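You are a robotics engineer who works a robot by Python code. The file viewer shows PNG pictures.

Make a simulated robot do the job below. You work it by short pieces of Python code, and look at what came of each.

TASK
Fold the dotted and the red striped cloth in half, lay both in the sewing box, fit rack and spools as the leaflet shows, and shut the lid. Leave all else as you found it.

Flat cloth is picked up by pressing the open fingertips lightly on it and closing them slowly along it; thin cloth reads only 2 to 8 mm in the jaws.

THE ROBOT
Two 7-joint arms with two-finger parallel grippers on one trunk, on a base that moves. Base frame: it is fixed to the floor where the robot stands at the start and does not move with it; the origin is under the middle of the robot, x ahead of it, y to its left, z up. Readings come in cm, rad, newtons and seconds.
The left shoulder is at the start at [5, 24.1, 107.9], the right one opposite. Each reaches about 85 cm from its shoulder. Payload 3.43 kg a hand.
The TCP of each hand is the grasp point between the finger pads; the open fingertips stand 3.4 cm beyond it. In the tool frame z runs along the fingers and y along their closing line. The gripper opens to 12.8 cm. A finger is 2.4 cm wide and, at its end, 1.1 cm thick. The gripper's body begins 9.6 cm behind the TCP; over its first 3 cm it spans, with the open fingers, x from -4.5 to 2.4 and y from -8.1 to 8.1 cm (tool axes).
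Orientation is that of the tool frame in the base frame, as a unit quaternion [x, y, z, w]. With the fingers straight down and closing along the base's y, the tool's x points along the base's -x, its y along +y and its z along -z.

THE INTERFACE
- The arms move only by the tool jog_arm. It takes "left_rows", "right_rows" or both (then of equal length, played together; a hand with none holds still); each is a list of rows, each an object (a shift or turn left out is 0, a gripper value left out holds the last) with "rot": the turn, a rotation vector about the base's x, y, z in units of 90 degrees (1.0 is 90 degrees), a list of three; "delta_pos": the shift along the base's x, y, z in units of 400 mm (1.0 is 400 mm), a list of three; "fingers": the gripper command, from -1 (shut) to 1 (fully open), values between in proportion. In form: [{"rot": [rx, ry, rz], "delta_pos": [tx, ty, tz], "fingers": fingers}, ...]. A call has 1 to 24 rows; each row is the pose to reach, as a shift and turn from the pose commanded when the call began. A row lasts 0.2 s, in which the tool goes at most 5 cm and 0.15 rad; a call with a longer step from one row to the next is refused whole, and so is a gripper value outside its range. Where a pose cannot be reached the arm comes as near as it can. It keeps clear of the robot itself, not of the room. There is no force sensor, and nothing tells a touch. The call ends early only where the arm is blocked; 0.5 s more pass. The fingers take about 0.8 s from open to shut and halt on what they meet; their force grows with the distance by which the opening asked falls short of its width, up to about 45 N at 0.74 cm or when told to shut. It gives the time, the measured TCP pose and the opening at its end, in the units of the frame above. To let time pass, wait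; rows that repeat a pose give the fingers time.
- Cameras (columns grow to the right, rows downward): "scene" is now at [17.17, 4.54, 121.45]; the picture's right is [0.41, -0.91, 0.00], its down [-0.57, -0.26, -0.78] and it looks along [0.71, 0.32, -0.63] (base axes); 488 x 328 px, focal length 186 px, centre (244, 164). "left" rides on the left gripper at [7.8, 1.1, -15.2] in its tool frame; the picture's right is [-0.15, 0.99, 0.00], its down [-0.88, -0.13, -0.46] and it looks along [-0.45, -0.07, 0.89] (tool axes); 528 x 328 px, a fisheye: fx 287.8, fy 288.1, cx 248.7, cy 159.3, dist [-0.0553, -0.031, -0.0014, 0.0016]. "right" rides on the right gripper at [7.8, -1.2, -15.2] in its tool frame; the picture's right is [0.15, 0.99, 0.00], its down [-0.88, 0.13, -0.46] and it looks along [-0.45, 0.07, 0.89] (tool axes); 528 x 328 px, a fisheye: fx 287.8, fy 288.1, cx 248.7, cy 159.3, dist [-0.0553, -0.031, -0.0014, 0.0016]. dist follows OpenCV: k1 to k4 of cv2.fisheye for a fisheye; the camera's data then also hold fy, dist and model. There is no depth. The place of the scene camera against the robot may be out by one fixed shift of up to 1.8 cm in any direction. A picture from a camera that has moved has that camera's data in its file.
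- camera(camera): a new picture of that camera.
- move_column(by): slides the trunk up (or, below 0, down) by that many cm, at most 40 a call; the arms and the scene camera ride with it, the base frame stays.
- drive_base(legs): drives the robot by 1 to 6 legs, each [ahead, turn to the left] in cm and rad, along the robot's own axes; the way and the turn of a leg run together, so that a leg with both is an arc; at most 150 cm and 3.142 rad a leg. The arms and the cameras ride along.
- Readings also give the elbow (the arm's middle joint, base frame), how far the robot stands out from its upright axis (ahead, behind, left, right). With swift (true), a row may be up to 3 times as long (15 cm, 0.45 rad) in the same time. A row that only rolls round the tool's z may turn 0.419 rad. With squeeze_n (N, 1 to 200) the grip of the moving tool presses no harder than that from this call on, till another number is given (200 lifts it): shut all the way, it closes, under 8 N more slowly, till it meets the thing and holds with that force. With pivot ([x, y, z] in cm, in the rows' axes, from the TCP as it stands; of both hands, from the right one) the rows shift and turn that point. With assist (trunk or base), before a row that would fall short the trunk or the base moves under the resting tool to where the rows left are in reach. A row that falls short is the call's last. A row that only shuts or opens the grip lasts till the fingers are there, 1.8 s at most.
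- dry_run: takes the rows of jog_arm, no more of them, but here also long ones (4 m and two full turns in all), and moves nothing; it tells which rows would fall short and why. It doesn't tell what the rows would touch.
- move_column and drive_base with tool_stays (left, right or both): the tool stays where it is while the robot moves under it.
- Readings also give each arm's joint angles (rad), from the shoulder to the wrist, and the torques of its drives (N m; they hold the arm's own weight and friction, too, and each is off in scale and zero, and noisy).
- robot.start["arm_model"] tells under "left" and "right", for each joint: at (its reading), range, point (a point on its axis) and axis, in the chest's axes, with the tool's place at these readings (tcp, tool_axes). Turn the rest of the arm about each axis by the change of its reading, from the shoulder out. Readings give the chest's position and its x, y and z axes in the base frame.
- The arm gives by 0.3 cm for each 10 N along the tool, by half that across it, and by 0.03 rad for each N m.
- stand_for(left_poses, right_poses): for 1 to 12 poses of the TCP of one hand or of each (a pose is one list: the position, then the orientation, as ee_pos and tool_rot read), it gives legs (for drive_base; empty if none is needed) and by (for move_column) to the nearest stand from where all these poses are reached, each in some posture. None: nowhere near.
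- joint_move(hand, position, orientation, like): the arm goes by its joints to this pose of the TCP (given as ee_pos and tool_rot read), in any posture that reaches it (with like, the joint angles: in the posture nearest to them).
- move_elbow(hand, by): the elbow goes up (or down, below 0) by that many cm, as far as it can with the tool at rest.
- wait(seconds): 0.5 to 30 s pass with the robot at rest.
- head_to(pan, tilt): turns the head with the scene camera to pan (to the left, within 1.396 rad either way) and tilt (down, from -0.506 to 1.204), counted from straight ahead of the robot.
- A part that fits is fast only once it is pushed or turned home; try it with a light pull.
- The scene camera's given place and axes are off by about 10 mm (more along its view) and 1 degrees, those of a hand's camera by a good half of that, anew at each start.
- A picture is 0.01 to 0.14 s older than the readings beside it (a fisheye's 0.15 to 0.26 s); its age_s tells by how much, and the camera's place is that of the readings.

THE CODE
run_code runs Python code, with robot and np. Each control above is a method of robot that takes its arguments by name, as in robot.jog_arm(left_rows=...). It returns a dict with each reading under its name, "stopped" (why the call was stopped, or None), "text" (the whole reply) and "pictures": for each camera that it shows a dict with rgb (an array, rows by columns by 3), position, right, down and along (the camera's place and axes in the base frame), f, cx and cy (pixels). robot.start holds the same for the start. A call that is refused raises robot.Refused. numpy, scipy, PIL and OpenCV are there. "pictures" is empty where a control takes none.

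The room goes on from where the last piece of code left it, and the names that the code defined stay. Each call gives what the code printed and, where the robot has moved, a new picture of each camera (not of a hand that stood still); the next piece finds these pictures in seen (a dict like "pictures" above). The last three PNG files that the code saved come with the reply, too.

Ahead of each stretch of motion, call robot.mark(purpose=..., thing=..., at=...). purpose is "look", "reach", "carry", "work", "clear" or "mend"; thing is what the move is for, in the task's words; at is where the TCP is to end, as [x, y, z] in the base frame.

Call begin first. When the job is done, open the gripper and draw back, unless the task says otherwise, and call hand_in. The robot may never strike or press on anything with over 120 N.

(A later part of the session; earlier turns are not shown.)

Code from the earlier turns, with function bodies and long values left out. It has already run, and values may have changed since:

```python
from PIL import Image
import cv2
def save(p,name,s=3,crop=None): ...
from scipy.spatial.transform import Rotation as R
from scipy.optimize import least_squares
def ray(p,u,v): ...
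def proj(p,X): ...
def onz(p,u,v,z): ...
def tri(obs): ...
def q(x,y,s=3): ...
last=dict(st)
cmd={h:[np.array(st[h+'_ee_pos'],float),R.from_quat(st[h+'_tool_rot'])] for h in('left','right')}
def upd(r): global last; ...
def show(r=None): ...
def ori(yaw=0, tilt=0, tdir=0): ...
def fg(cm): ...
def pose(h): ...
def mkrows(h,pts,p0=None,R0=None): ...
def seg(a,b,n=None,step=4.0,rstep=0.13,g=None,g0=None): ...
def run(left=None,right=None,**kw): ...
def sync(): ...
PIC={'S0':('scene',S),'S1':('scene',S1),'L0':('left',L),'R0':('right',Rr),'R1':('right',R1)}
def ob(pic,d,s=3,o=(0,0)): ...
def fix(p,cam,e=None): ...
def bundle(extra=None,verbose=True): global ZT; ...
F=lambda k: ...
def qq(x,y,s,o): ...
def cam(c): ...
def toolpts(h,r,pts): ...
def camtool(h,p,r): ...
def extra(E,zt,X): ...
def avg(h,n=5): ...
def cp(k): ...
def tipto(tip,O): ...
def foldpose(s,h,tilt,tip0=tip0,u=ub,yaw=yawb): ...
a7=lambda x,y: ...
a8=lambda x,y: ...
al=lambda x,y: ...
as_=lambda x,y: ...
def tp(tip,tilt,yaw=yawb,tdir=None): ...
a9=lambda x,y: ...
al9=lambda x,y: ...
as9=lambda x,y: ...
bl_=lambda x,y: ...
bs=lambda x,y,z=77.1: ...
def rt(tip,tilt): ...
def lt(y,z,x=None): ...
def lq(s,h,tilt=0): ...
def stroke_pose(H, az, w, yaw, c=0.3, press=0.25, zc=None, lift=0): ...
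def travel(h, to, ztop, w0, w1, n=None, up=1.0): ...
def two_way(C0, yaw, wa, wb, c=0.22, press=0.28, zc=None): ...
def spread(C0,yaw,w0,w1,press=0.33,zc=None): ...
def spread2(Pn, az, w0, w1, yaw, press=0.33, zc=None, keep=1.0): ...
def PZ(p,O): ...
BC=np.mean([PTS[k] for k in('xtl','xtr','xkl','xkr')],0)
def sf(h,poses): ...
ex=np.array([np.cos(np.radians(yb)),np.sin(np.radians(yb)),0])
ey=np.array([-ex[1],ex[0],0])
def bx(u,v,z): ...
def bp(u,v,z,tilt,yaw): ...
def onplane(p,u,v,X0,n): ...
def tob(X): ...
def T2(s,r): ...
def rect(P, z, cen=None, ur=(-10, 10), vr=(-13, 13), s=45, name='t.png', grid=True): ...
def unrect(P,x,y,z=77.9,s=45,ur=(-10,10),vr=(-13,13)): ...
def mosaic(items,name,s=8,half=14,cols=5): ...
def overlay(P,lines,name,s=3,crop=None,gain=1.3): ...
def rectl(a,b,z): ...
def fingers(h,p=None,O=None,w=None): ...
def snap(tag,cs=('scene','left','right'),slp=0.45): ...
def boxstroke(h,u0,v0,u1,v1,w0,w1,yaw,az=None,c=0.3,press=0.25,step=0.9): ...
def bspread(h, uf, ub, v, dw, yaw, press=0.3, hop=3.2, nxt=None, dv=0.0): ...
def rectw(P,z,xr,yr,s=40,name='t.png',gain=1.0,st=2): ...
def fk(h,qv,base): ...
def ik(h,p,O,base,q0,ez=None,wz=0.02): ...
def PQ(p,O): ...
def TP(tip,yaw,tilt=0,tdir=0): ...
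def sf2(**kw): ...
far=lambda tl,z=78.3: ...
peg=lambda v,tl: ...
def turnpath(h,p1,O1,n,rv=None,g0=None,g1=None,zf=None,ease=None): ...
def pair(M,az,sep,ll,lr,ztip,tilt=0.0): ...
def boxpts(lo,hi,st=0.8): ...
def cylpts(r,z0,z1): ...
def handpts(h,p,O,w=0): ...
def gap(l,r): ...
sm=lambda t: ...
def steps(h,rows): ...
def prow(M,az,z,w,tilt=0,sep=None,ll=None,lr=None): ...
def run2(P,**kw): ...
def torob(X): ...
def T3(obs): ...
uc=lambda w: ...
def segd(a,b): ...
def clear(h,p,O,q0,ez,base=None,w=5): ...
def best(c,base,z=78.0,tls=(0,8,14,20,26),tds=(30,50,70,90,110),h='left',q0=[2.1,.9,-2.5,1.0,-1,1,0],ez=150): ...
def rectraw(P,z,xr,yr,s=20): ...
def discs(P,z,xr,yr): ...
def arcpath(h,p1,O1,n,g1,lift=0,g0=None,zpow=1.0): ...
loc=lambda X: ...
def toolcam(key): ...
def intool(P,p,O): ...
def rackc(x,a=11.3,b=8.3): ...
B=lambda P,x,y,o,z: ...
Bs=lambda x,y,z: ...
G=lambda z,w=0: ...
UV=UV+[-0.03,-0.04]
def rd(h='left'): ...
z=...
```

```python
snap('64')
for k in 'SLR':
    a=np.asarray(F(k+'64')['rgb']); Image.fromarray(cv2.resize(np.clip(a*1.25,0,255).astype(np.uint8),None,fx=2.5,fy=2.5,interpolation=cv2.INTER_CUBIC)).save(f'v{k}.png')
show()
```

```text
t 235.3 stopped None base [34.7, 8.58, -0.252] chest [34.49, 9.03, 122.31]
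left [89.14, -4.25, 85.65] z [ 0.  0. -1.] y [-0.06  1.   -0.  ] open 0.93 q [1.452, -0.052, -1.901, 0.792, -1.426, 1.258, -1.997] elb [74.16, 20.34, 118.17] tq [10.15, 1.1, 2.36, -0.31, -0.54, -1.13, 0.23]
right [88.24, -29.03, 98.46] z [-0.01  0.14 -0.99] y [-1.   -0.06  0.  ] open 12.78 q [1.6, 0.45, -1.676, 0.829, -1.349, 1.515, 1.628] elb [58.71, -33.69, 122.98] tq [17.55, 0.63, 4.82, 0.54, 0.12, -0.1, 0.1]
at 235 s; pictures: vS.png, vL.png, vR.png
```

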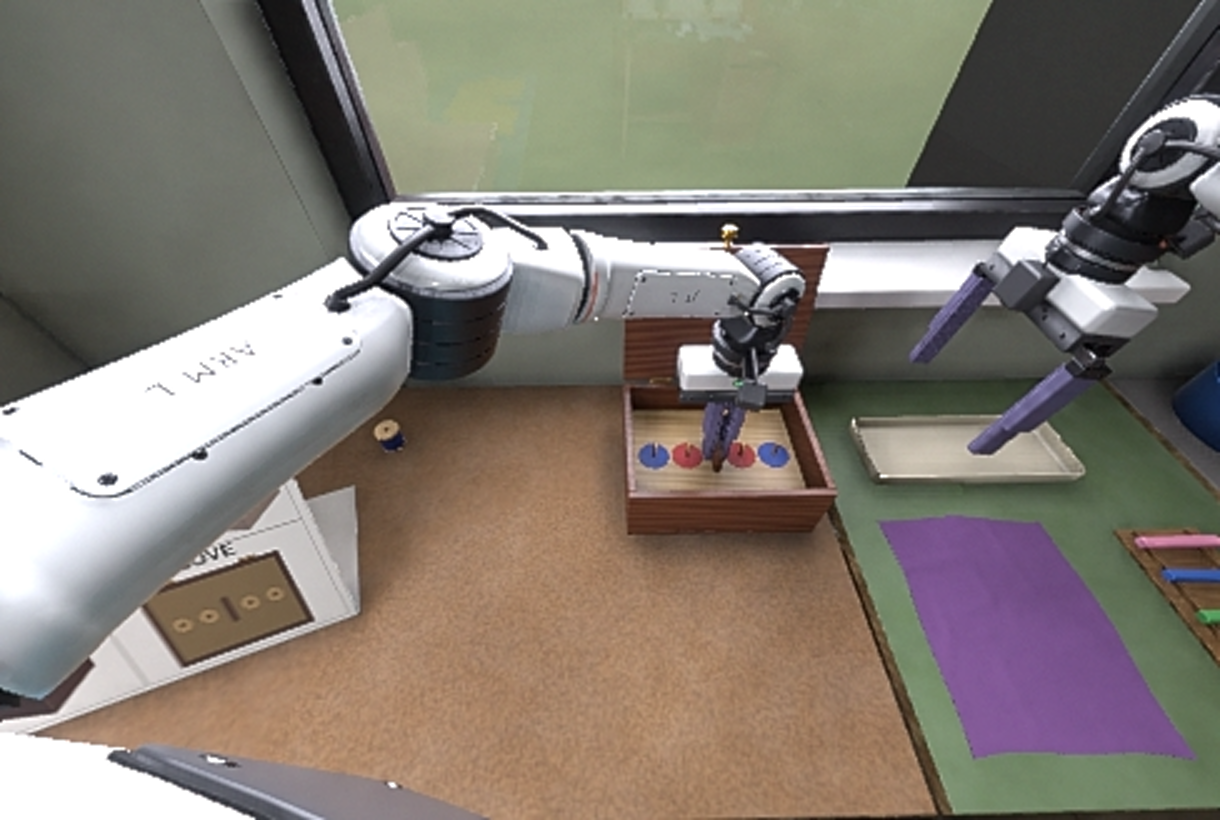

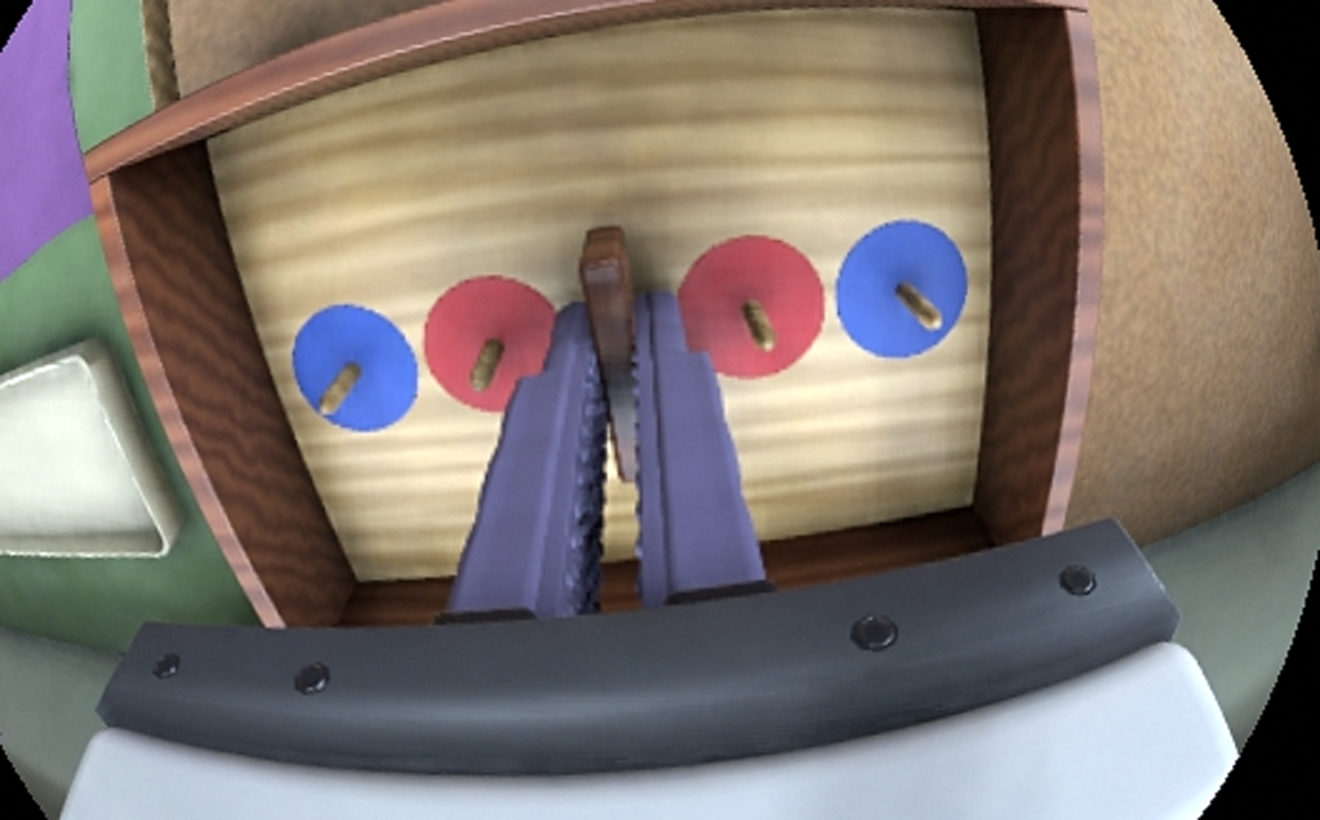

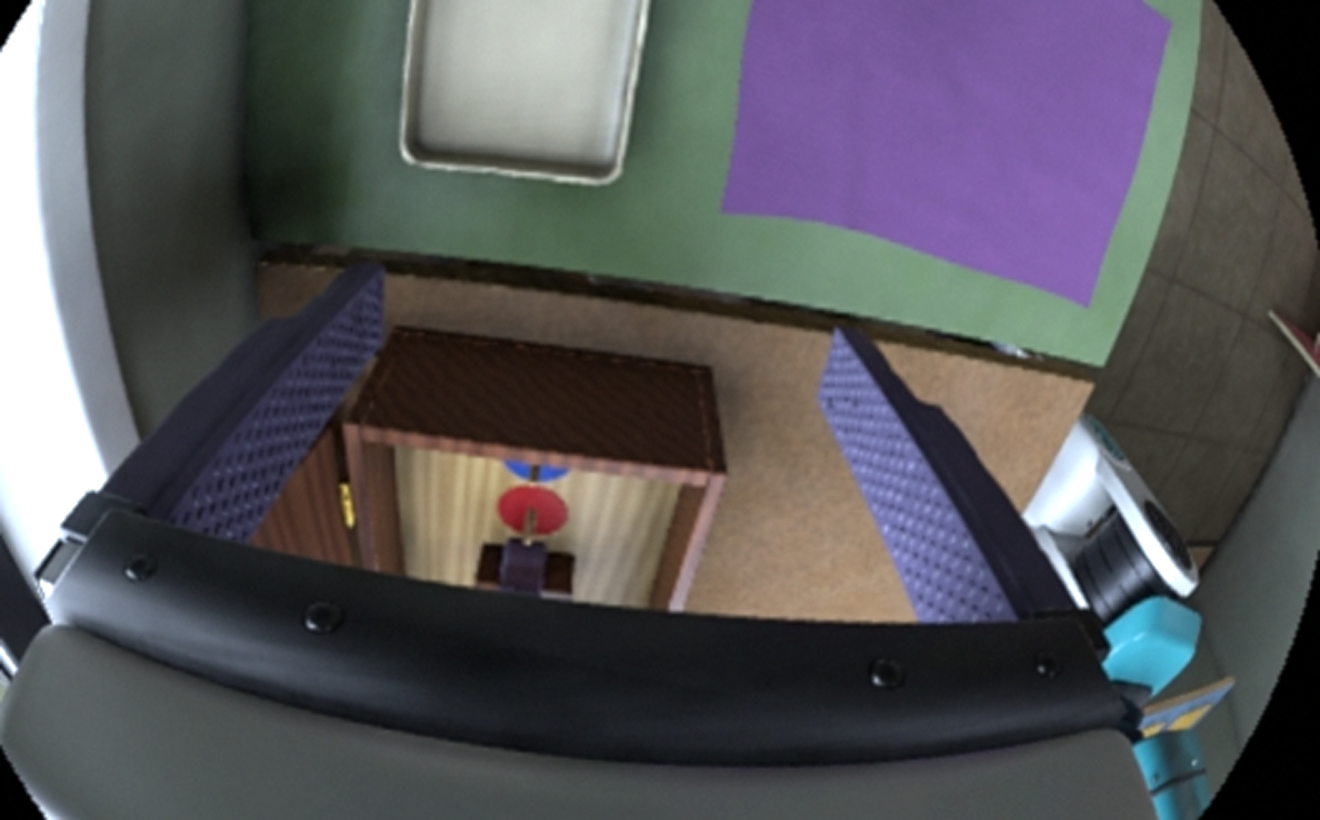

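```python
robot.mark(purpose='work',thing='rack',at=list(map(float,G(82.6)[0])))
run(left=[G(82.1),G(82.6),G(82.6)])
rd(); snap('65',('left','right'))
for k in ['61','62','63','64','65']:
    P=F('L'+k)
    print(k,[ (d[0],tuple(tob([d[1],d[2],0])[:2]),d[3]) for d in discs(P,81.55,(80,98),(-18,9))], np.round(P['position'],2))
```

```text
t 236.1 dz [ 0.11 -0.06  0.21] tipz cmd 82.6 tq [15.87, -0.24, 4.81, -0.81, 0.06, 0.03, 0.1] open 0.93 None
61 [('b', (np.float64(2.17), np.float64(10.52)), 2.9), ('r', (np.float64(2.12), np.float64(4.58)), 2.66), ('r', (np.float64(2.03), np.float64(-4.79)), 2.66), ('b', (np.float64(2.08), np.float64(-10.56)), 2.77), ('b', (np.float64(4.7), np.float64(-4.03)), 4.48), ('b', (np.float64(5.16), np.float64(1.73)), 4.15)] [ 81.91  -3.18 105.11]
62 [('b', (np.float64(0.06), np.float64(8.68)), 2.23), ('r', (np.float64(0.03), np.float64(4.0)), 2.16), ('r', (np.float64(-0.01), np.float64(-3.56)), 2.15), ('b', (np.float64(0.03), np.float64(-8.24)), 2.23), ('b', (np.float64(4.22), np.float64(1.83)), 5.03), ('b', (np.float64(3.91), np.float64(-3.88)), 5.29)] [ 81.68  -3.21 100.61]
63 [('b', (np.float64(-0.0), np.float64(8.62)), 2.2), ('r', (np.float64(-0.04), np.float64(3.98)), 2.13), ('r', (np.float64(-0.08), np.float64(-3.48)), 2.1), ('b', (np.float64(-0.07), np.float64(-8.09)), 2.19), ('b', (np.float64(3.79), np.float64(-3.83)), 5.42), ('b', (np.float64(4.17), np.float64(1.86)), 5.07)] [ 81.78  -3.26 100.41]
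64 [('b', (np.float64(-0.0), np.float64(8.62)), 2.2), ('r', (np.float64(-0.04), np.float64(3.98)), 2.13), ('r', (np.float64(-0.09), np.float64(-3.48)), 2.1), ('b', (np.float64(-0.07), np.float64(-8.09)), 2.19), ('b', (np.float64(3.81), np.float64(-3.86)), 5.39), ('b', (np.float64(4.16), np.float64(1.89)), 5.07)] [ 81.78  -3.26 100.41]
65 [('b', (np.float64(0.26), np.float64(8.85)), 2.26), ('r', (np.float64(0.22), np.float64(4.1)), 2.19), ('r', (np.float64(0.18), np.float64(-3.57)), 2.18), ('b', (np.float64(0.18), np.float64(-8.32)), 2.25), ('b', (np.float64(3.96), np.float64(-3.84)), 5.25), ('b', (np.float64(4.31), np.float64(1.82)), 4.95)] [ 81.73  -3.18 100.91]
at 236 s; pictures: scene, left
```

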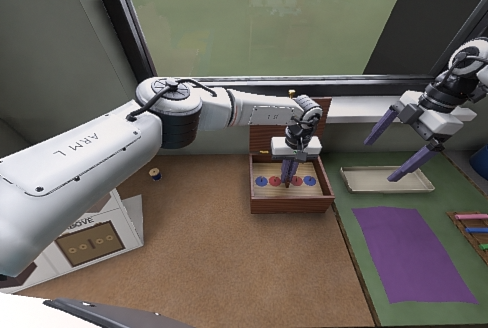

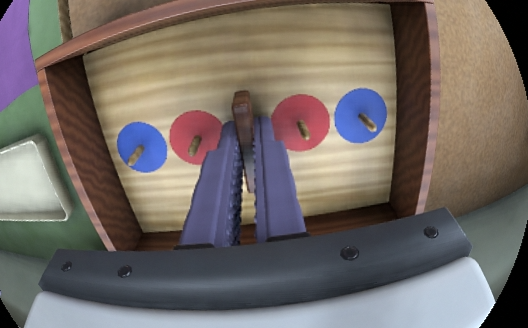

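```python
# leaflet rectified from several pictures
A=np.array([67.7,39.3,76.5]);B=np.array([50.4,77.6,76.5]);C_=np.array([81.3,45.1,103.5]);D_=np.array([64.1,83.8,103.5])
def leaf(P,W=1260,H=930):
    s,t=np.meshgrid(np.linspace(-.02,1.02,W),np.linspace(-.02,1.02,H))
    X=(D_[None,None]*(1-s[...,None])+C_*s[...,None])*(1-t[...,None])+(B*(1-s[...,None])+A*s[...,None])*t[...,None]
    m=proj(P,X.reshape(-1,3)).reshape(H,W,2).astype(np.float32)
    return cv2.remap(np.asarray(P['rgb']),m[...,0],m[...,1],cv2.INTER_CUBIC)
res=[]
for k in PIC:
    P=F(k)
    c=np.array([A,B,C_,D_]); 
    if ((c-P['position'])@P['along']).min()<3: continue
    uv=proj(P,c);h,w=np.asarray(P['rgb']).shape[:2]
    ins=((uv[:,0]>0)&(uv[:,0]<w)&(uv[:,1]>0)&(uv[:,1]<h)).sum()
    ar=cv2.contourArea(uv[[0,1,3,2]].astype(np.float32))
    if ins>=3: res.append((round(ar),k,ins))
res.sort(reverse=True);print(res[:25])
```

```text
[(21613, 'L19', np.int64(3)), (18636, 'S1', np.int64(3)), (18001, 'L18', np.int64(4)), (15474, 'S51', np.int64(4)), (11409, 'R51', np.int64(4)), (8758, 'S0', np.int64(4)), (7643, 'R12', np.int64(4)), (7606, 'R13', np.int64(4)), (7594, 'R14', np.int64(4)), (7261, 'R16', np.int64(3)), (7259, 'R17', np.int64(3)), (7255, 'R15', np.int64(3)), (5946, 'R29', np.int64(3)), (5930, 'R25', np.int64(3)), (5929, 'R27', np.int64(3)), (5929, 'R23', np.int64(3)), (5927, 'R22', np.int64(3)), (5927, 'R21', np.int64(3)), (5926, 'R28', np.int64(3)), (5923, 'R19', np.int64(3)), (5922, 'R26', np.int64(3)), (5920, 'R20', np.int64(3)), (5920, 'R18', np.int64(3)), (5919, 'R24', np.int64(3))]
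at 236 s; pictures: none, as the robot has not moved
```

```python
for k in ['S1','S51']:
    Image.fromarray(np.clip(leaf(F(k))*1.15,0,255).astype(np.uint8)).save(f'lf{k}.png')
tl=[]
for k in ['L31','L33','L44','L46','L48','L50']:
    a=np.clip(np.asarray(F(k)['rgb'])*1.3,0,255).astype(np.uint8).copy();cv2.putText(a,k,(5,20),0,.7,(0,255,0),2);tl.append(a)
Image.fromarray(np.vstack([np.hstack(tl[:3]),np.hstack(tl[3:])])).save('m.png')
```

```text
at 236 s; pictures: lfS1.png, lfS51.png, m.png
```

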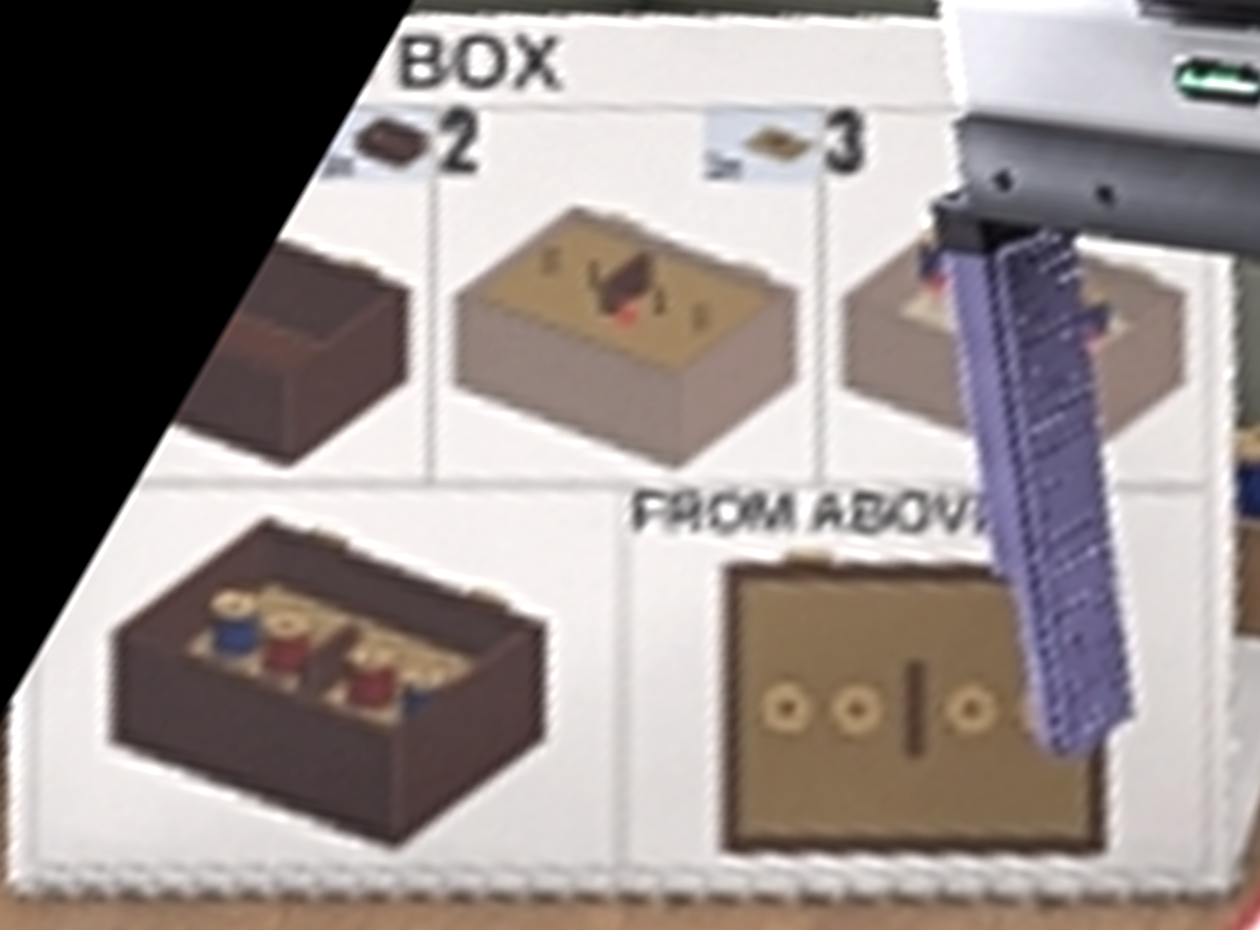

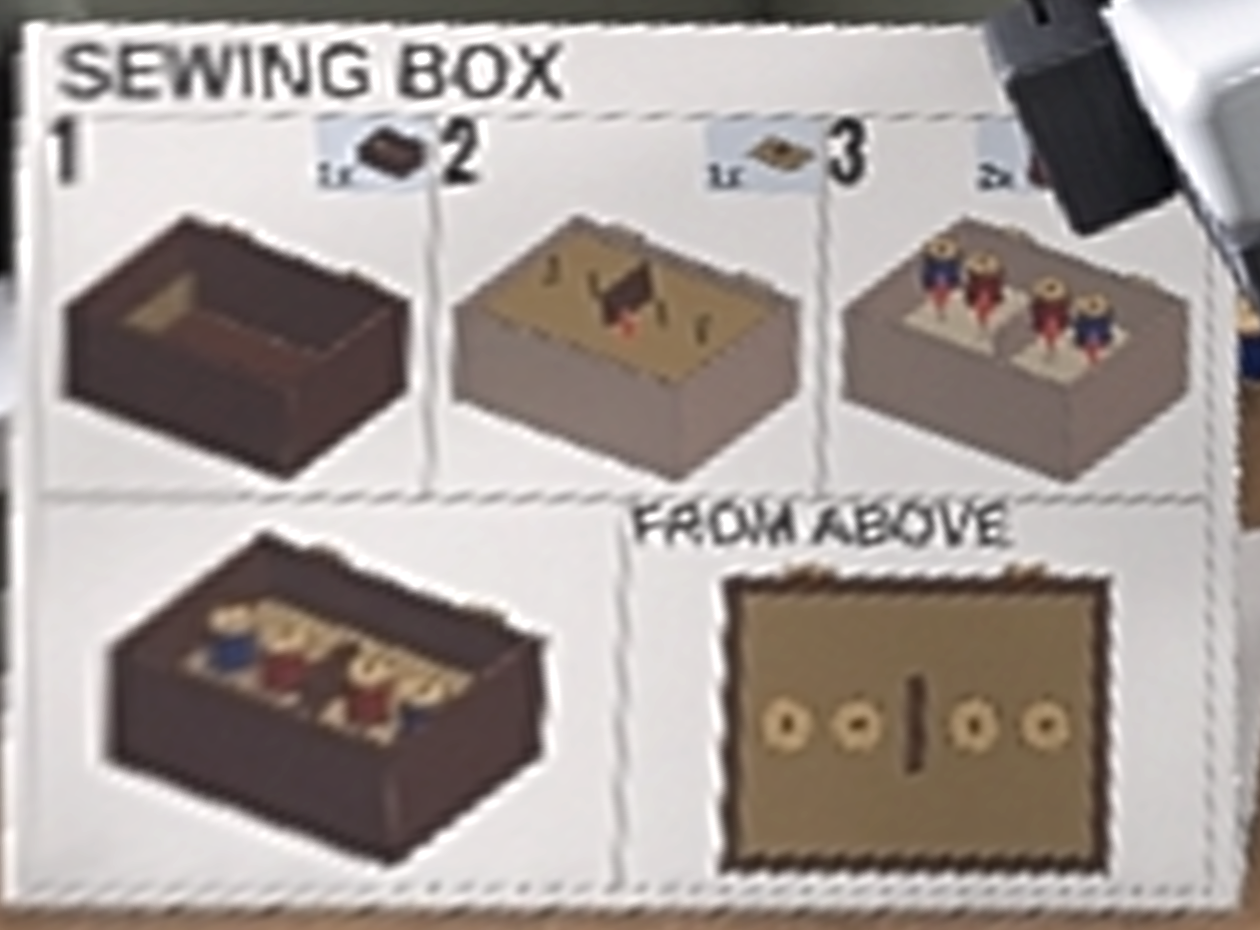

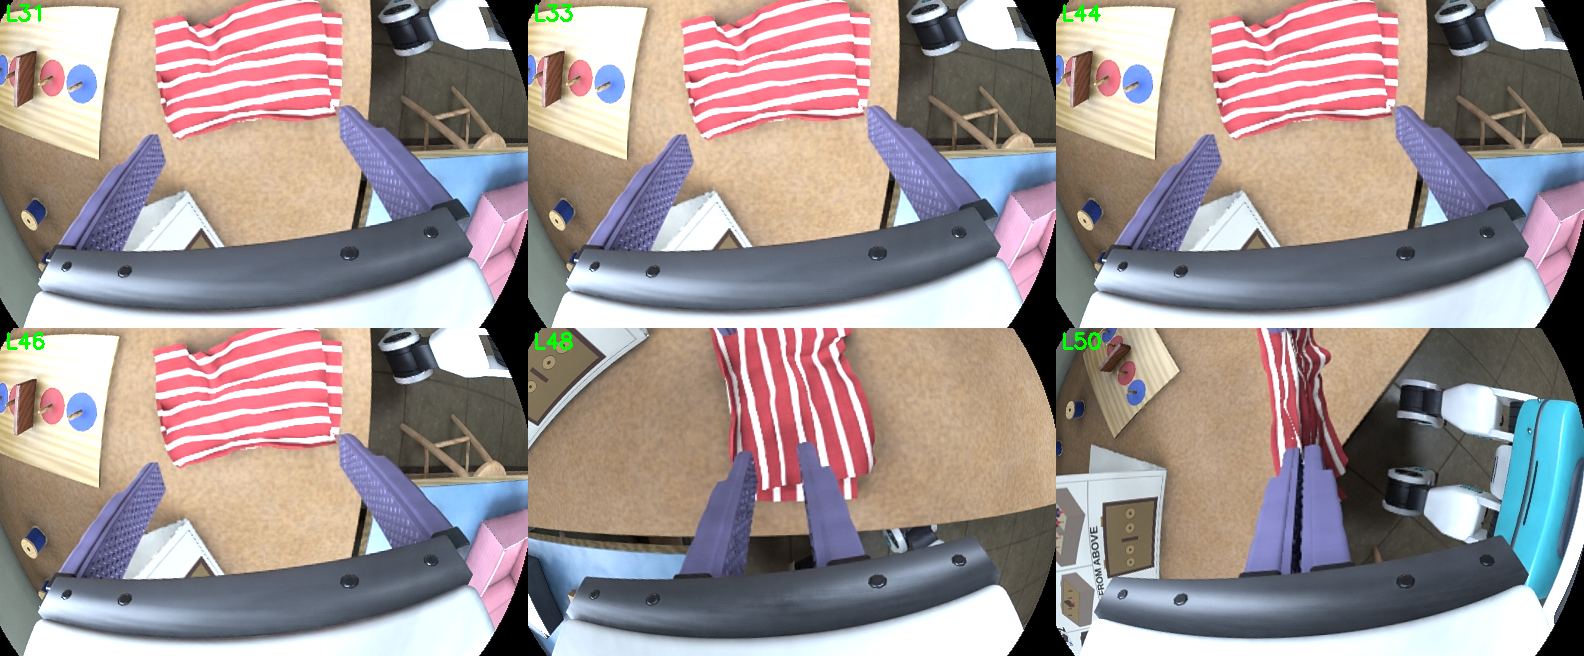

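```python
def gray(k): return cv2.cvtColor(np.asarray(PIC[k][1]['rgb']),cv2.COLOR_RGB2GRAY)
def flowpts(k0,k1,pts,win=21):
    p1,st,er=cv2.calcOpticalFlowPyrLK(gray(k0),gray(k1),np.float32(pts).reshape(-1,1,2),None,winSize=(win,win),maxLevel=2,criteria=(3,50,0.001))
    return p1.reshape(-1,2)
rimp=np.array([[37,66],[44,72],[432,5],[105,247],[422,212],[63,35],[35,140]],float)
rackp=np.array([[141,146],[196,138],[300,122],[361,115],[242,95]],float)
for k in ['62','64','65']:
    print(k,'rim',np.round(flowpts('L63','L'+k,rimp)-rimp,2).tolist())
    print('   rack',np.round(flowpts('L63','L'+k,rackp,31)-rackp,2).tolist())
P=F('L63')
for p_ in rimp[:5]:
    X=onz(P,*p_,86.1);print(np.round(proj(P,X-[0,0,0.1])-p_,2),tob(X))
rect(F('L63'),81.6,ur=(-10,10),vr=(-13,13),s=45,name='t.png')
```

```text
62 rim [[1.61, -0.3], [1.67, -0.48], [-0.25, 0.57], [1.8, -0.57], [-0.69, -0.36], [1.18, -0.02], [0.86, -0.44]]
   rack [[0.81, 0.82], [-0.64, 1.1], [0.55, 1.13], [-0.1, 0.21], [-0.27, -0.49]]
64 rim [[-0.16, 0.01], [-0.24, -0.1], [0.31, -0.08], [-0.16, -0.25], [0.18, -0.37], [-0.09, 0.04], [-0.3, 0.36]]
   rack [[0.64, 0.53], [-0.48, 0.78], [0.43, 0.79], [-0.01, 0.21], [-0.17, -0.4]]
65 rim [[0.93, -1.49], [0.97, -1.73], [0.09, -27.27], [1.46, -0.79], [-0.88, -0.63], [0.62, -1.22], [0.28, -1.09]]
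   rack [[1.64, 1.74], [-0.93, 1.82], [0.78, 1.77], [-0.06, 0.34], [-0.28, -0.62]]
[ 0.84 -0.37] [ -8.97 -12.08  86.1 ]
[ 0.85 -0.39] [ -8.32 -11.49  86.1 ]
[-0.85 -0.06] [-8.46 12.54 86.1 ]
[ 0.41 -0.81] [  5.89 -12.37  86.1 ]
[-0.51 -0.78] [ 6.4  12.58 86.1 ]
at 236 s; pictures: t.png
```

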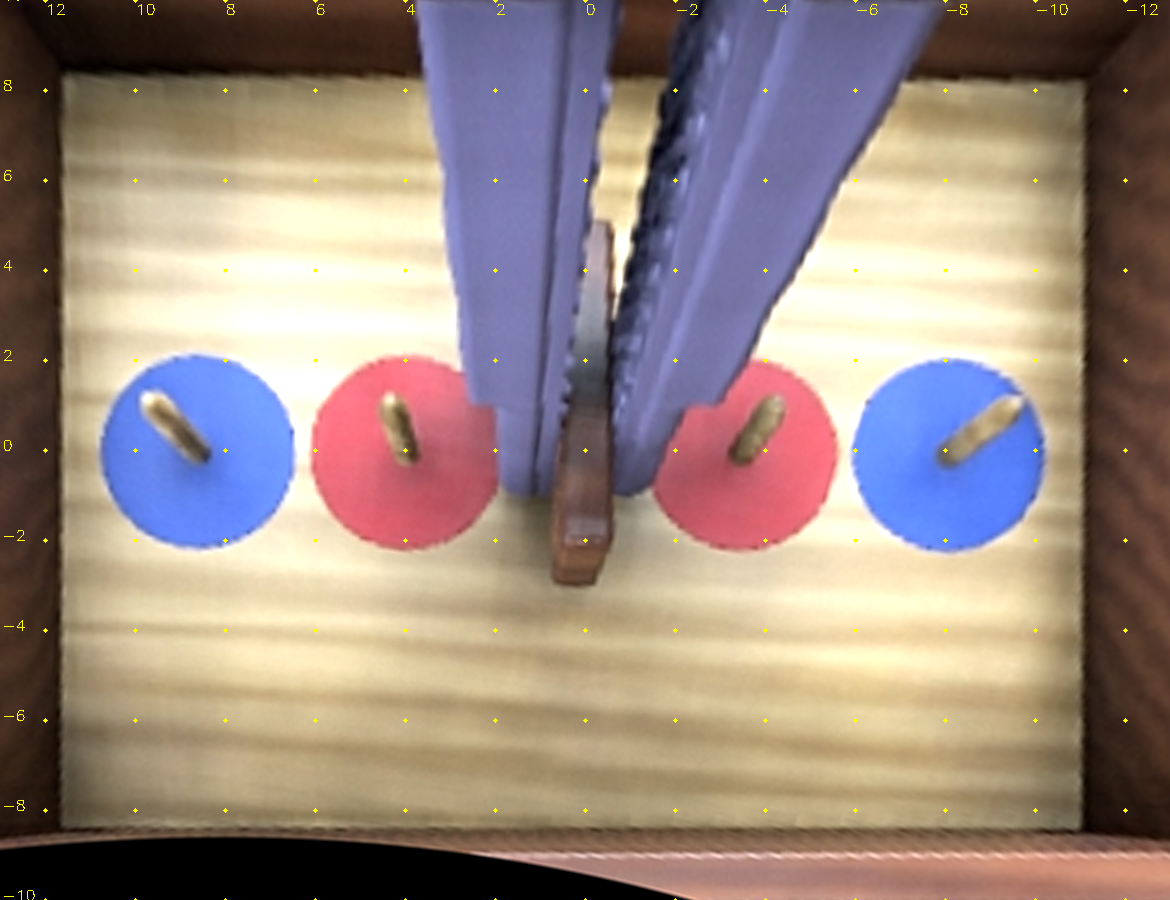

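```python
def ncc_shift(g0,g1,pt,hw=9,sr=5):
    x,y=int(round(pt[0])),int(round(pt[1]))
    if x-hw-sr<0 or y-hw-sr<0 or x+hw+sr+1>g0.shape[1] or y+hw+sr+1>g0.shape[0]: return None
    T=g0[y-hw:y+hw+1,x-hw:x+hw+1];S=g1[y-hw-sr:y+hw+sr+1,x-hw-sr:x+hw+sr+1]
    r=cv2.matchTemplate(S,T,cv2.TM_CCOEFF_NORMED);j,i=np.unravel_index(r.argmax(),r.shape)
    W=np.float32([[1,0,i],[0,1,j]])
    try: cc,W=cv2.findTransformECC(T,S,W,cv2.MOTION_TRANSLATION,(3,60,1e-5),None,1)
    except Exception: return None
    gx=cv2.Sobel(T,cv2.CV_32F,1,0).ravel()/8;gy=cv2.Sobel(T,cv2.CV_32F,0,1).ravel()/8
    H=np.array([[gx@gx,gx@gy],[gx@gy,gy@gy]])
    return np.array([W[0,2]-sr,W[1,2]-sr]),H,cc
def relmove(k0,k1,Xs,dof=6,hw=9,sr=5):
    P=F(k0);g0=cv2.GaussianBlur(gray(k0).astype(np.float32),(0,0),.8);g1=cv2.GaussianBlur(gray(k1).astype(np.float32),(0,0),.8)
    D=[]
    for X in Xs:
        pt=proj(P,X);r=ncc_shift(g0,g1,pt,hw,sr)
        if r is None or r[2]<0.9: continue
        w,V=np.linalg.eigh(r[1]);L=(V*np.sqrt(np.minimum(w,4000)/4000)*(w>150)).T
        D.append((X,pt,r[0],L))
    c=np.mean([d[0] for d in D],0);c=bx(*UV,82.2)
    def f(x):
        Rr=R.from_rotvec(x[3:] if dof==6 else [0,0,0])
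        return np.concatenate([d[3]@(proj(P,c+Rr.apply(d[0]-c)-x[:3])-d[1]-d[2]) for d in D])
    s=least_squares(f,np.zeros(dof),loss='soft_l1',f_scale=.3)
    return len(D),np.round(s.x[:3],3),np.round(np.degrees(s.x[3:]),2),round(np.std(s.fun),2)
RIMX=[bx(u+.15,v+.25,86.1) for u in np.arange(-9,6.1,1.5) for v in(-12,12)]+[bx(-9.0,v,86.1) for v in np.arange(-11,11.1,1.5)]
TABX=[bx(u,v,76.43) for u in np.arange(-8,8.1,4) for v in(21,25)]+[bx(u,v,76.43) for u in (-12,-9,-6,0,4) for v in(-21,-24,-27,-30)]
RACKX=[bx(2.15*np.cos(a),v0+.27+2.15*np.sin(a),81.6) for v0 in(-8.35,8.35) for a in np.arange(0,6.2,.785)]+[bx(2.15*np.cos(a),v0+.27,81.6) for v0 in(-3.9,3.9) for a in (np.pi,)]+[bx(u,v,81.6) for u in(-6,-4,5,7) for v in(-9,-7,6,9)]
for k in ['62','64','65']:
    print(k,'hand vs box ',relmove('L63','L'+k,RIMX+TABX))
    print(k,'hand vs rack',relmove('L63','L'+k,RACKX))
```

```text
62 hand vs box  (52, array([-0.03, -0.03,  0.17]), array([0.18, 0.05, 0.02]), np.float64(0.27))
62 hand vs rack (34, array([ 0.  , -0.  , -0.01]), array([0.02, 0.01, 0.03]), np.float64(0.08))
64 hand vs box  (52, array([-0., -0.,  0.]), array([-0., -0., -0.]), np.float64(0.02))
64 hand vs rack (34, array([ 0.,  0., -0.]), array([0.01, 0.  , 0.  ]), np.float64(0.02))
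65 hand vs box  (52, array([ 0.08, -0.  ,  0.17]), array([0.11, 0.13, 0.02]), np.float64(0.38))
65 hand vs rack (34, array([-0.,  0.,  0.]), array([ 0.02, -0.02,  0.01]), np.float64(0.09))
at 236 s; pictures: none, as the robot has not moved
```

```python
for k in ['62','65']:
    print(k,'rim',relmove('L63','L'+k,RIMX),relmove('L63','L'+k,RIMX,3))
    print(k,'tab',relmove('L63','L'+k,TABX,3))
for k in ['61','62','63','65']:
    P=F('L'+k);print(k,np.round(P['position'],3),np.round(P['along'],4),np.round(P['right'],4),PIC['L'+k][1].get('age_s'))
P=F('L63');g0=cv2.GaussianBlur(gray('L63').astype(np.float32),(0,0),.8);g1=cv2.GaussianBlur(gray('L65').astype(np.float32),(0,0),.8)
im=cv2.resize(np.asarray(P['rgb']),None,fx=2.5,fy=2.5)
for X in RIMX+TABX:
    pt=proj(P,X);r=ncc_shift(g0,g1,pt)
    if r is None: continue
    a=tuple(int(x) for x in pt*2.5);b=tuple(int(x) for x in pt*2.5+r[0]*12)
    cv2.circle(im,a,3,(0,255,0),1);cv2.line(im,a,b,(255,255,0),1)
Image.fromarray(im).save('t.png')
```

```text
62 rim (27, array([-0.02, -0.02,  0.16]), array([0.29, 0.1 , 0.04]), np.float64(0.29)) (27, array([-0.03, -0.05,  0.17]), array([], dtype=float64), np.float64(0.34))
62 tab (25, array([-0.04, -0.09,  0.24]), array([], dtype=float64), np.float64(0.18))
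65 rim (27, array([0.08, 0.  , 0.16]), array([0.17, 0.1 , 0.03]), np.float64(0.43)) (27, array([ 0.07, -0.01,  0.16]), array([], dtype=float64), np.float64(0.44))
65 tab (25, array([ 0.09, -0.04,  0.23]), array([], dtype=float64), np.float64(0.26))
61 [ 81.91  -3.19 105.11] [ 0.46 -0.05 -0.88] [ 0.1   0.99 -0.01] 0.209
62 [ 81.68  -3.21 100.61] [ 0.46 -0.05 -0.89] [ 0.1   1.   -0.01] 0.221
63 [ 81.78  -3.26 100.41] [ 0.46 -0.05 -0.89] [ 0.1  1.  -0. ] 0.201
65 [ 81.73  -3.18 100.91] [ 0.46 -0.05 -0.89] [ 0.1   0.99 -0.  ] 0.231
at 236 s; pictures: t.png
```

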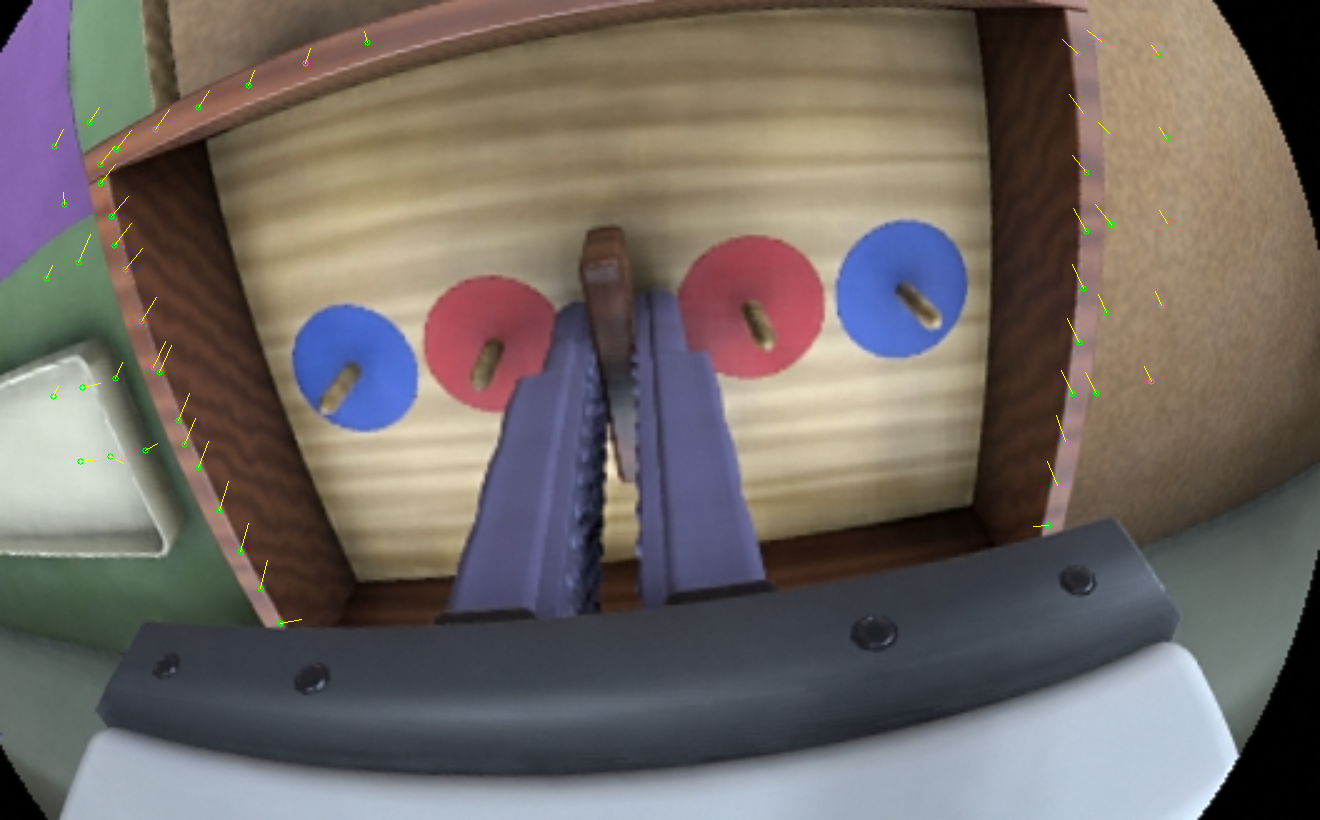

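```python
robot.mark(purpose='work',thing='rack',at=list(map(float,G(82.9)[0])))
run(left=[G(82.9)])
rd(); snap('66',('left',))
print('box',relmove('L65','L66',RIMX,3,sr=7),relmove('L65','L66',TABX,3,sr=7),'rack',relmove('L65','L66',RACKX))
```

```text
t 236.6 dz [-0.06 -0.09  0.05] tipz cmd 82.9 tq [15.72, 0.17, 4.83, -0.51, 0.04, 0.02, 0.05] open 0.93 None
box (27, array([-0.04, -0.  ,  0.34]), array([], dtype=float64), np.float64(0.63)) (24, array([-0.04, -0.02,  0.44]), array([], dtype=float64), np.float64(0.31)) rack (34, array([ 0.  , -0.  , -0.01]), array([-0.04,  0.02, -0.  ]), np.float64(0.16))
at 237 s; pictures: scene
```

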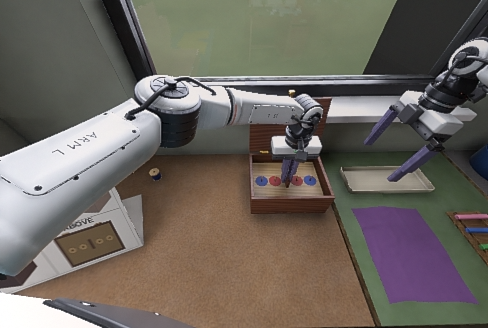

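```python
UV=np.array([-0.02,0.23])
robot.mark(purpose='work',thing='rack',at=list(map(float,G(81.0)[0])))
run(left=[G(83.7),G(84.4),G(83.5),G(82.6),G(82.0),G(81.5),G(81.0)])
rd(); snap('67',('left',))
print('box',relmove('L63','L67',RIMX,3,sr=7),relmove('L63','L67',TABX,3,sr=7),'rack',relmove('L63','L67',RACKX))
```

```text
t 238.2 dz [-0.09 -0.02  1.37] tipz cmd 81.0 tq [5.65, 0.23, 0.47, 0.27, -0.52, -0.81, 0.13] open 0.93 None
box (27, array([ 0.1 , -0.  , -0.01]), array([], dtype=float64), np.float64(0.35)) (25, array([ 0.13, -0.01, -0.  ]), array([], dtype=float64), np.float64(0.17)) rack (34, array([ 0., -0.,  0.]), array([0.01, 0.06, 0.01]), np.float64(0.08))
at 238 s; pictures: scene, left
```

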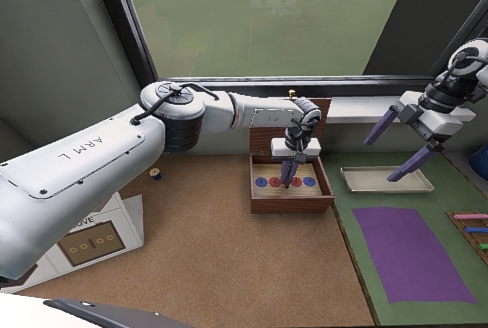

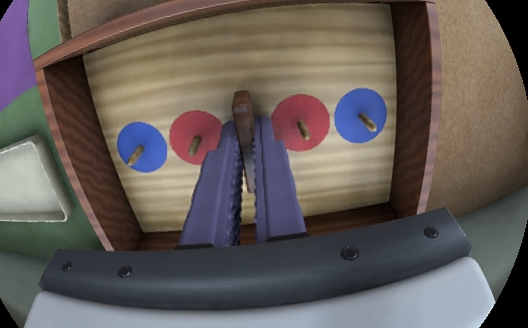

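```python
res=[]
for k in PIC:
    P=F(k)
    for s in(-1,1):
        c=np.array([bx(-4,s*11,81),bx(4,s*11,81)])
        if ((c-P['position'])@P['along']).min()<3: continue
        uv=proj(P,c);h,w=np.asarray(P['rgb']).shape[:2]
        if not((uv[:,0]>10)&(uv[:,0]<w-10)&(uv[:,1]>5)&(uv[:,1]<(h if k[0]=='S' else 240))).all(): continue
        o=tob(P['position'])
        # line of sight through the opening
        t=(86.1-81)/(o[2]-81);e=np.array([0,s*11])+(o[:2]-[0,s*11])*t
        if abs(e[0])<8 and abs(e[1])<11.4: res.append((round(np.linalg.norm(uv[0]-uv[1])),k,s,o.tolist()))
res.sort(reverse=True)
for r in res[:40]: print(r)
```

```text
(124, 'R40', 1, [-3.53, 1.63, 94.91])
(117, 'R41', 1, [-5.68, 0.74, 94.92])
(115, 'R42', 1, [-4.0, -0.58, 94.98])
(114, 'R46', 1, [-0.82, 10.32, 101.41])
(114, 'R39', 1, [-3.31, 1.58, 96.77])
(113, 'L53', 1, [0.68, 1.77, 98.8])
(112, 'R41', -1, [-5.68, 0.74, 94.92])
(101, 'L54', 1, [1.36, 1.89, 101.6])
(99, 'L55', 1, [-0.43, 2.0, 102.31])
(96, 'L67', 1, [-7.45, 1.54, 100.4])
(96, 'L64', 1, [-7.45, 1.56, 100.41])
(96, 'L63', 1, [-7.45, 1.56, 100.41])
(95, 'L65', 1, [-7.49, 1.64, 100.91])
(95, 'L62', 1, [-7.54, 1.61, 100.61])
(93, 'L66', 1, [-7.52, 1.58, 101.2])
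(92, 'R38', 1, [-5.33, -0.49, 100.52])
(91, 'L67', -1, [-7.45, 1.54, 100.4])
(91, 'L64', -1, [-7.45, 1.56, 100.41])
(91, 'L63', -1, [-7.45, 1.56, 100.41])
(90, 'R45', -1, [-1.36, 5.43, 100.35])
(90, 'L62', -1, [-7.54, 1.61, 100.61])
(89, 'L65', -1, [-7.49, 1.64, 100.91])
(88, 'R43', 1, [-5.83, -0.42, 101.99])
(88, 'L66', -1, [-7.52, 1.58, 101.2])
(85, 'R44', -1, [-0.24, 6.17, 101.77])
(82, 'L61', 1, [-7.31, 1.63, 105.11])
(80, 'R37', -1, [-1.47, 5.29, 104.58])
(79, 'L61', -1, [-7.31, 1.63, 105.11])
(78, 'R47', -1, [-9.08, -1.01, 105.44])
(78, 'L60', 1, [-7.7, 1.34, 106.63])
(76, 'R47', 1, [-9.08, -1.01, 105.44])
(75, 'L60', -1, [-7.7, 1.34, 106.63])
(74, 'R34', -1, [-2.35, 5.31, 106.41])
(72, 'R33', -1, [-11.56, 7.4, 100.75])
(72, 'R32', -1, [-11.56, 7.4, 100.75])
(61, 'L56', 1, [-0.46, 1.77, 117.14])
(54, 'L52', -1, [-15.61, 1.04, 115.16])
(53, 'R56', 1, [1.59, -15.79, 114.73])
(53, 'L52', 1, [-15.61, 1.04, 115.16])
(48, 'R52', 1, [-14.36, -16.88, 112.75])
at 238 s; pictures: none, as the robot has not moved
```

```python
def wall(k,v,s=40):
    P=F(k);us=np.arange(-10,10,1/s);zs=np.arange(87,76,-1/s);U,Z=np.meshgrid(us,zs)
    X=np.array([BC[0],BC[1],0])+U[...,None]*ex+v*ey+Z[...,None]*np.array([0,0,1.])
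    m=proj(P,X.reshape(-1,3)).reshape(*U.shape,2).astype(np.float32)
    im=np.clip(cv2.remap(np.asarray(P['rgb']),m[...,0],m[...,1],cv2.INTER_CUBIC)*1.7,0,255).astype(np.uint8)
    for z in range(77,87):
        y=int((87-z)*s);cv2.putText(im,str(z),(2,y),0,.45,(0,255,255),1)
        for x in range(0,800,40): cv2.circle(im,(x,y),1,(0,255,255),-1)
    cv2.putText(im,k,(700,20),0,.6,(0,255,0),2)
    return im
Image.fromarray(np.vstack([np.hstack([wall('L53',11.75),wall('L55',11.75)]),np.hstack([wall('R38',11.75),wall('R43',11.75)]),np.hstack([wall('L67',11.75),wall('R45',-11.25)])])).save('t.png')
```

```text
at 238 s; pictures: t.png
```

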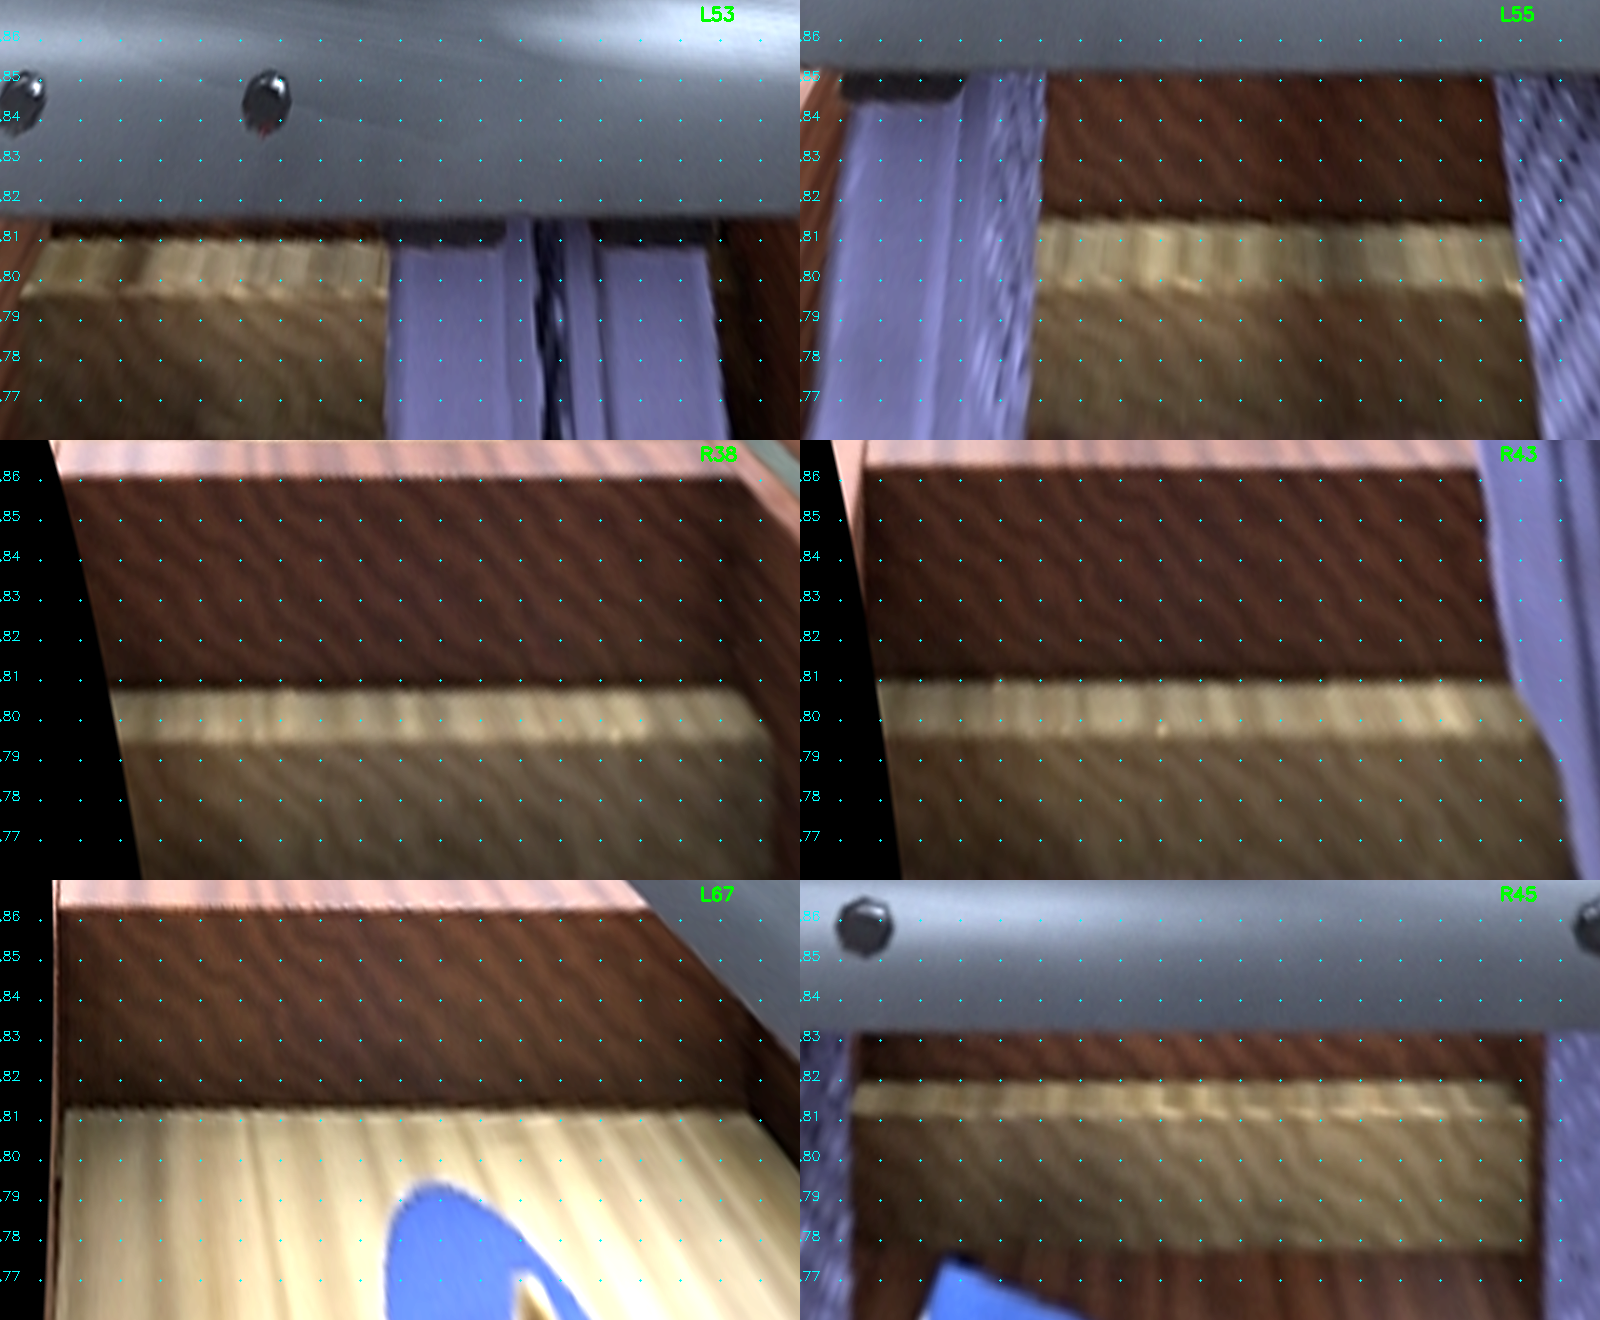

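```python
robot.mark(purpose='work',thing='rack',at=list(map(float,G(80.3)[0])))
run(left=[G(80.6),G(80.3)])
rd(); snap('68',('left',))
print('box',relmove('L67','L68',RIMX,3,sr=7),relmove('L67','L68',TABX,3,sr=7),'rack',relmove('L67','L68',RACKX))
```

```text
t 239.0 dz [-0.02 -0.07  1.95] tipz cmd 80.3 tq [1.82, 1.16, -1.97, 0.65, -0.56, -1.66, 0.14] open 0.91 None
box (27, array([ 0.  , -0.01, -0.04]), array([], dtype=float64), np.float64(0.12)) (25, array([ 0.01, -0.01, -0.07]), array([], dtype=float64), np.float64(0.13)) rack (34, array([ 0.01,  0.  , -0.03]), array([ 0.03,  0.17, -0.03]), np.float64(0.07))
at 239 s; pictures: scene
```

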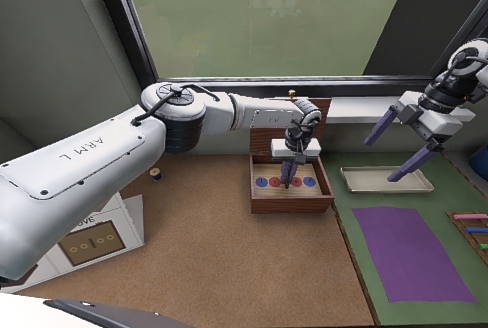

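```python
robot.mark(purpose='work',thing='rack',at=list(map(float,G(82.8)[0])))
run(left=[G(81.4),G(82.3),G(82.8)])
rd(); snap('69',('left',))
print('box',relmove('L67','L69',RIMX,3,sr=7),relmove('L67','L69',TABX,3,sr=7),'rack',relmove('L67','L69',RACKX))
```

```text
t 240.0 dz [ 0.04 -0.09  0.2 ] tipz cmd 82.8 tq [15.67, -0.04, 4.35, -0.45, 0.03, 0.09, 0.11] open 0.91 None
box (27, array([-0.05,  0.04,  0.58]), array([], dtype=float64), np.float64(1.03)) (24, array([-0.06,  0.04,  0.79]), array([], dtype=float64), np.float64(0.61)) rack (33, array([ 0.04, -0.  , -0.18]), array([-0.09,  0.47, -0.02]), np.float64(0.25))
at 240 s; pictures: scene, left
```

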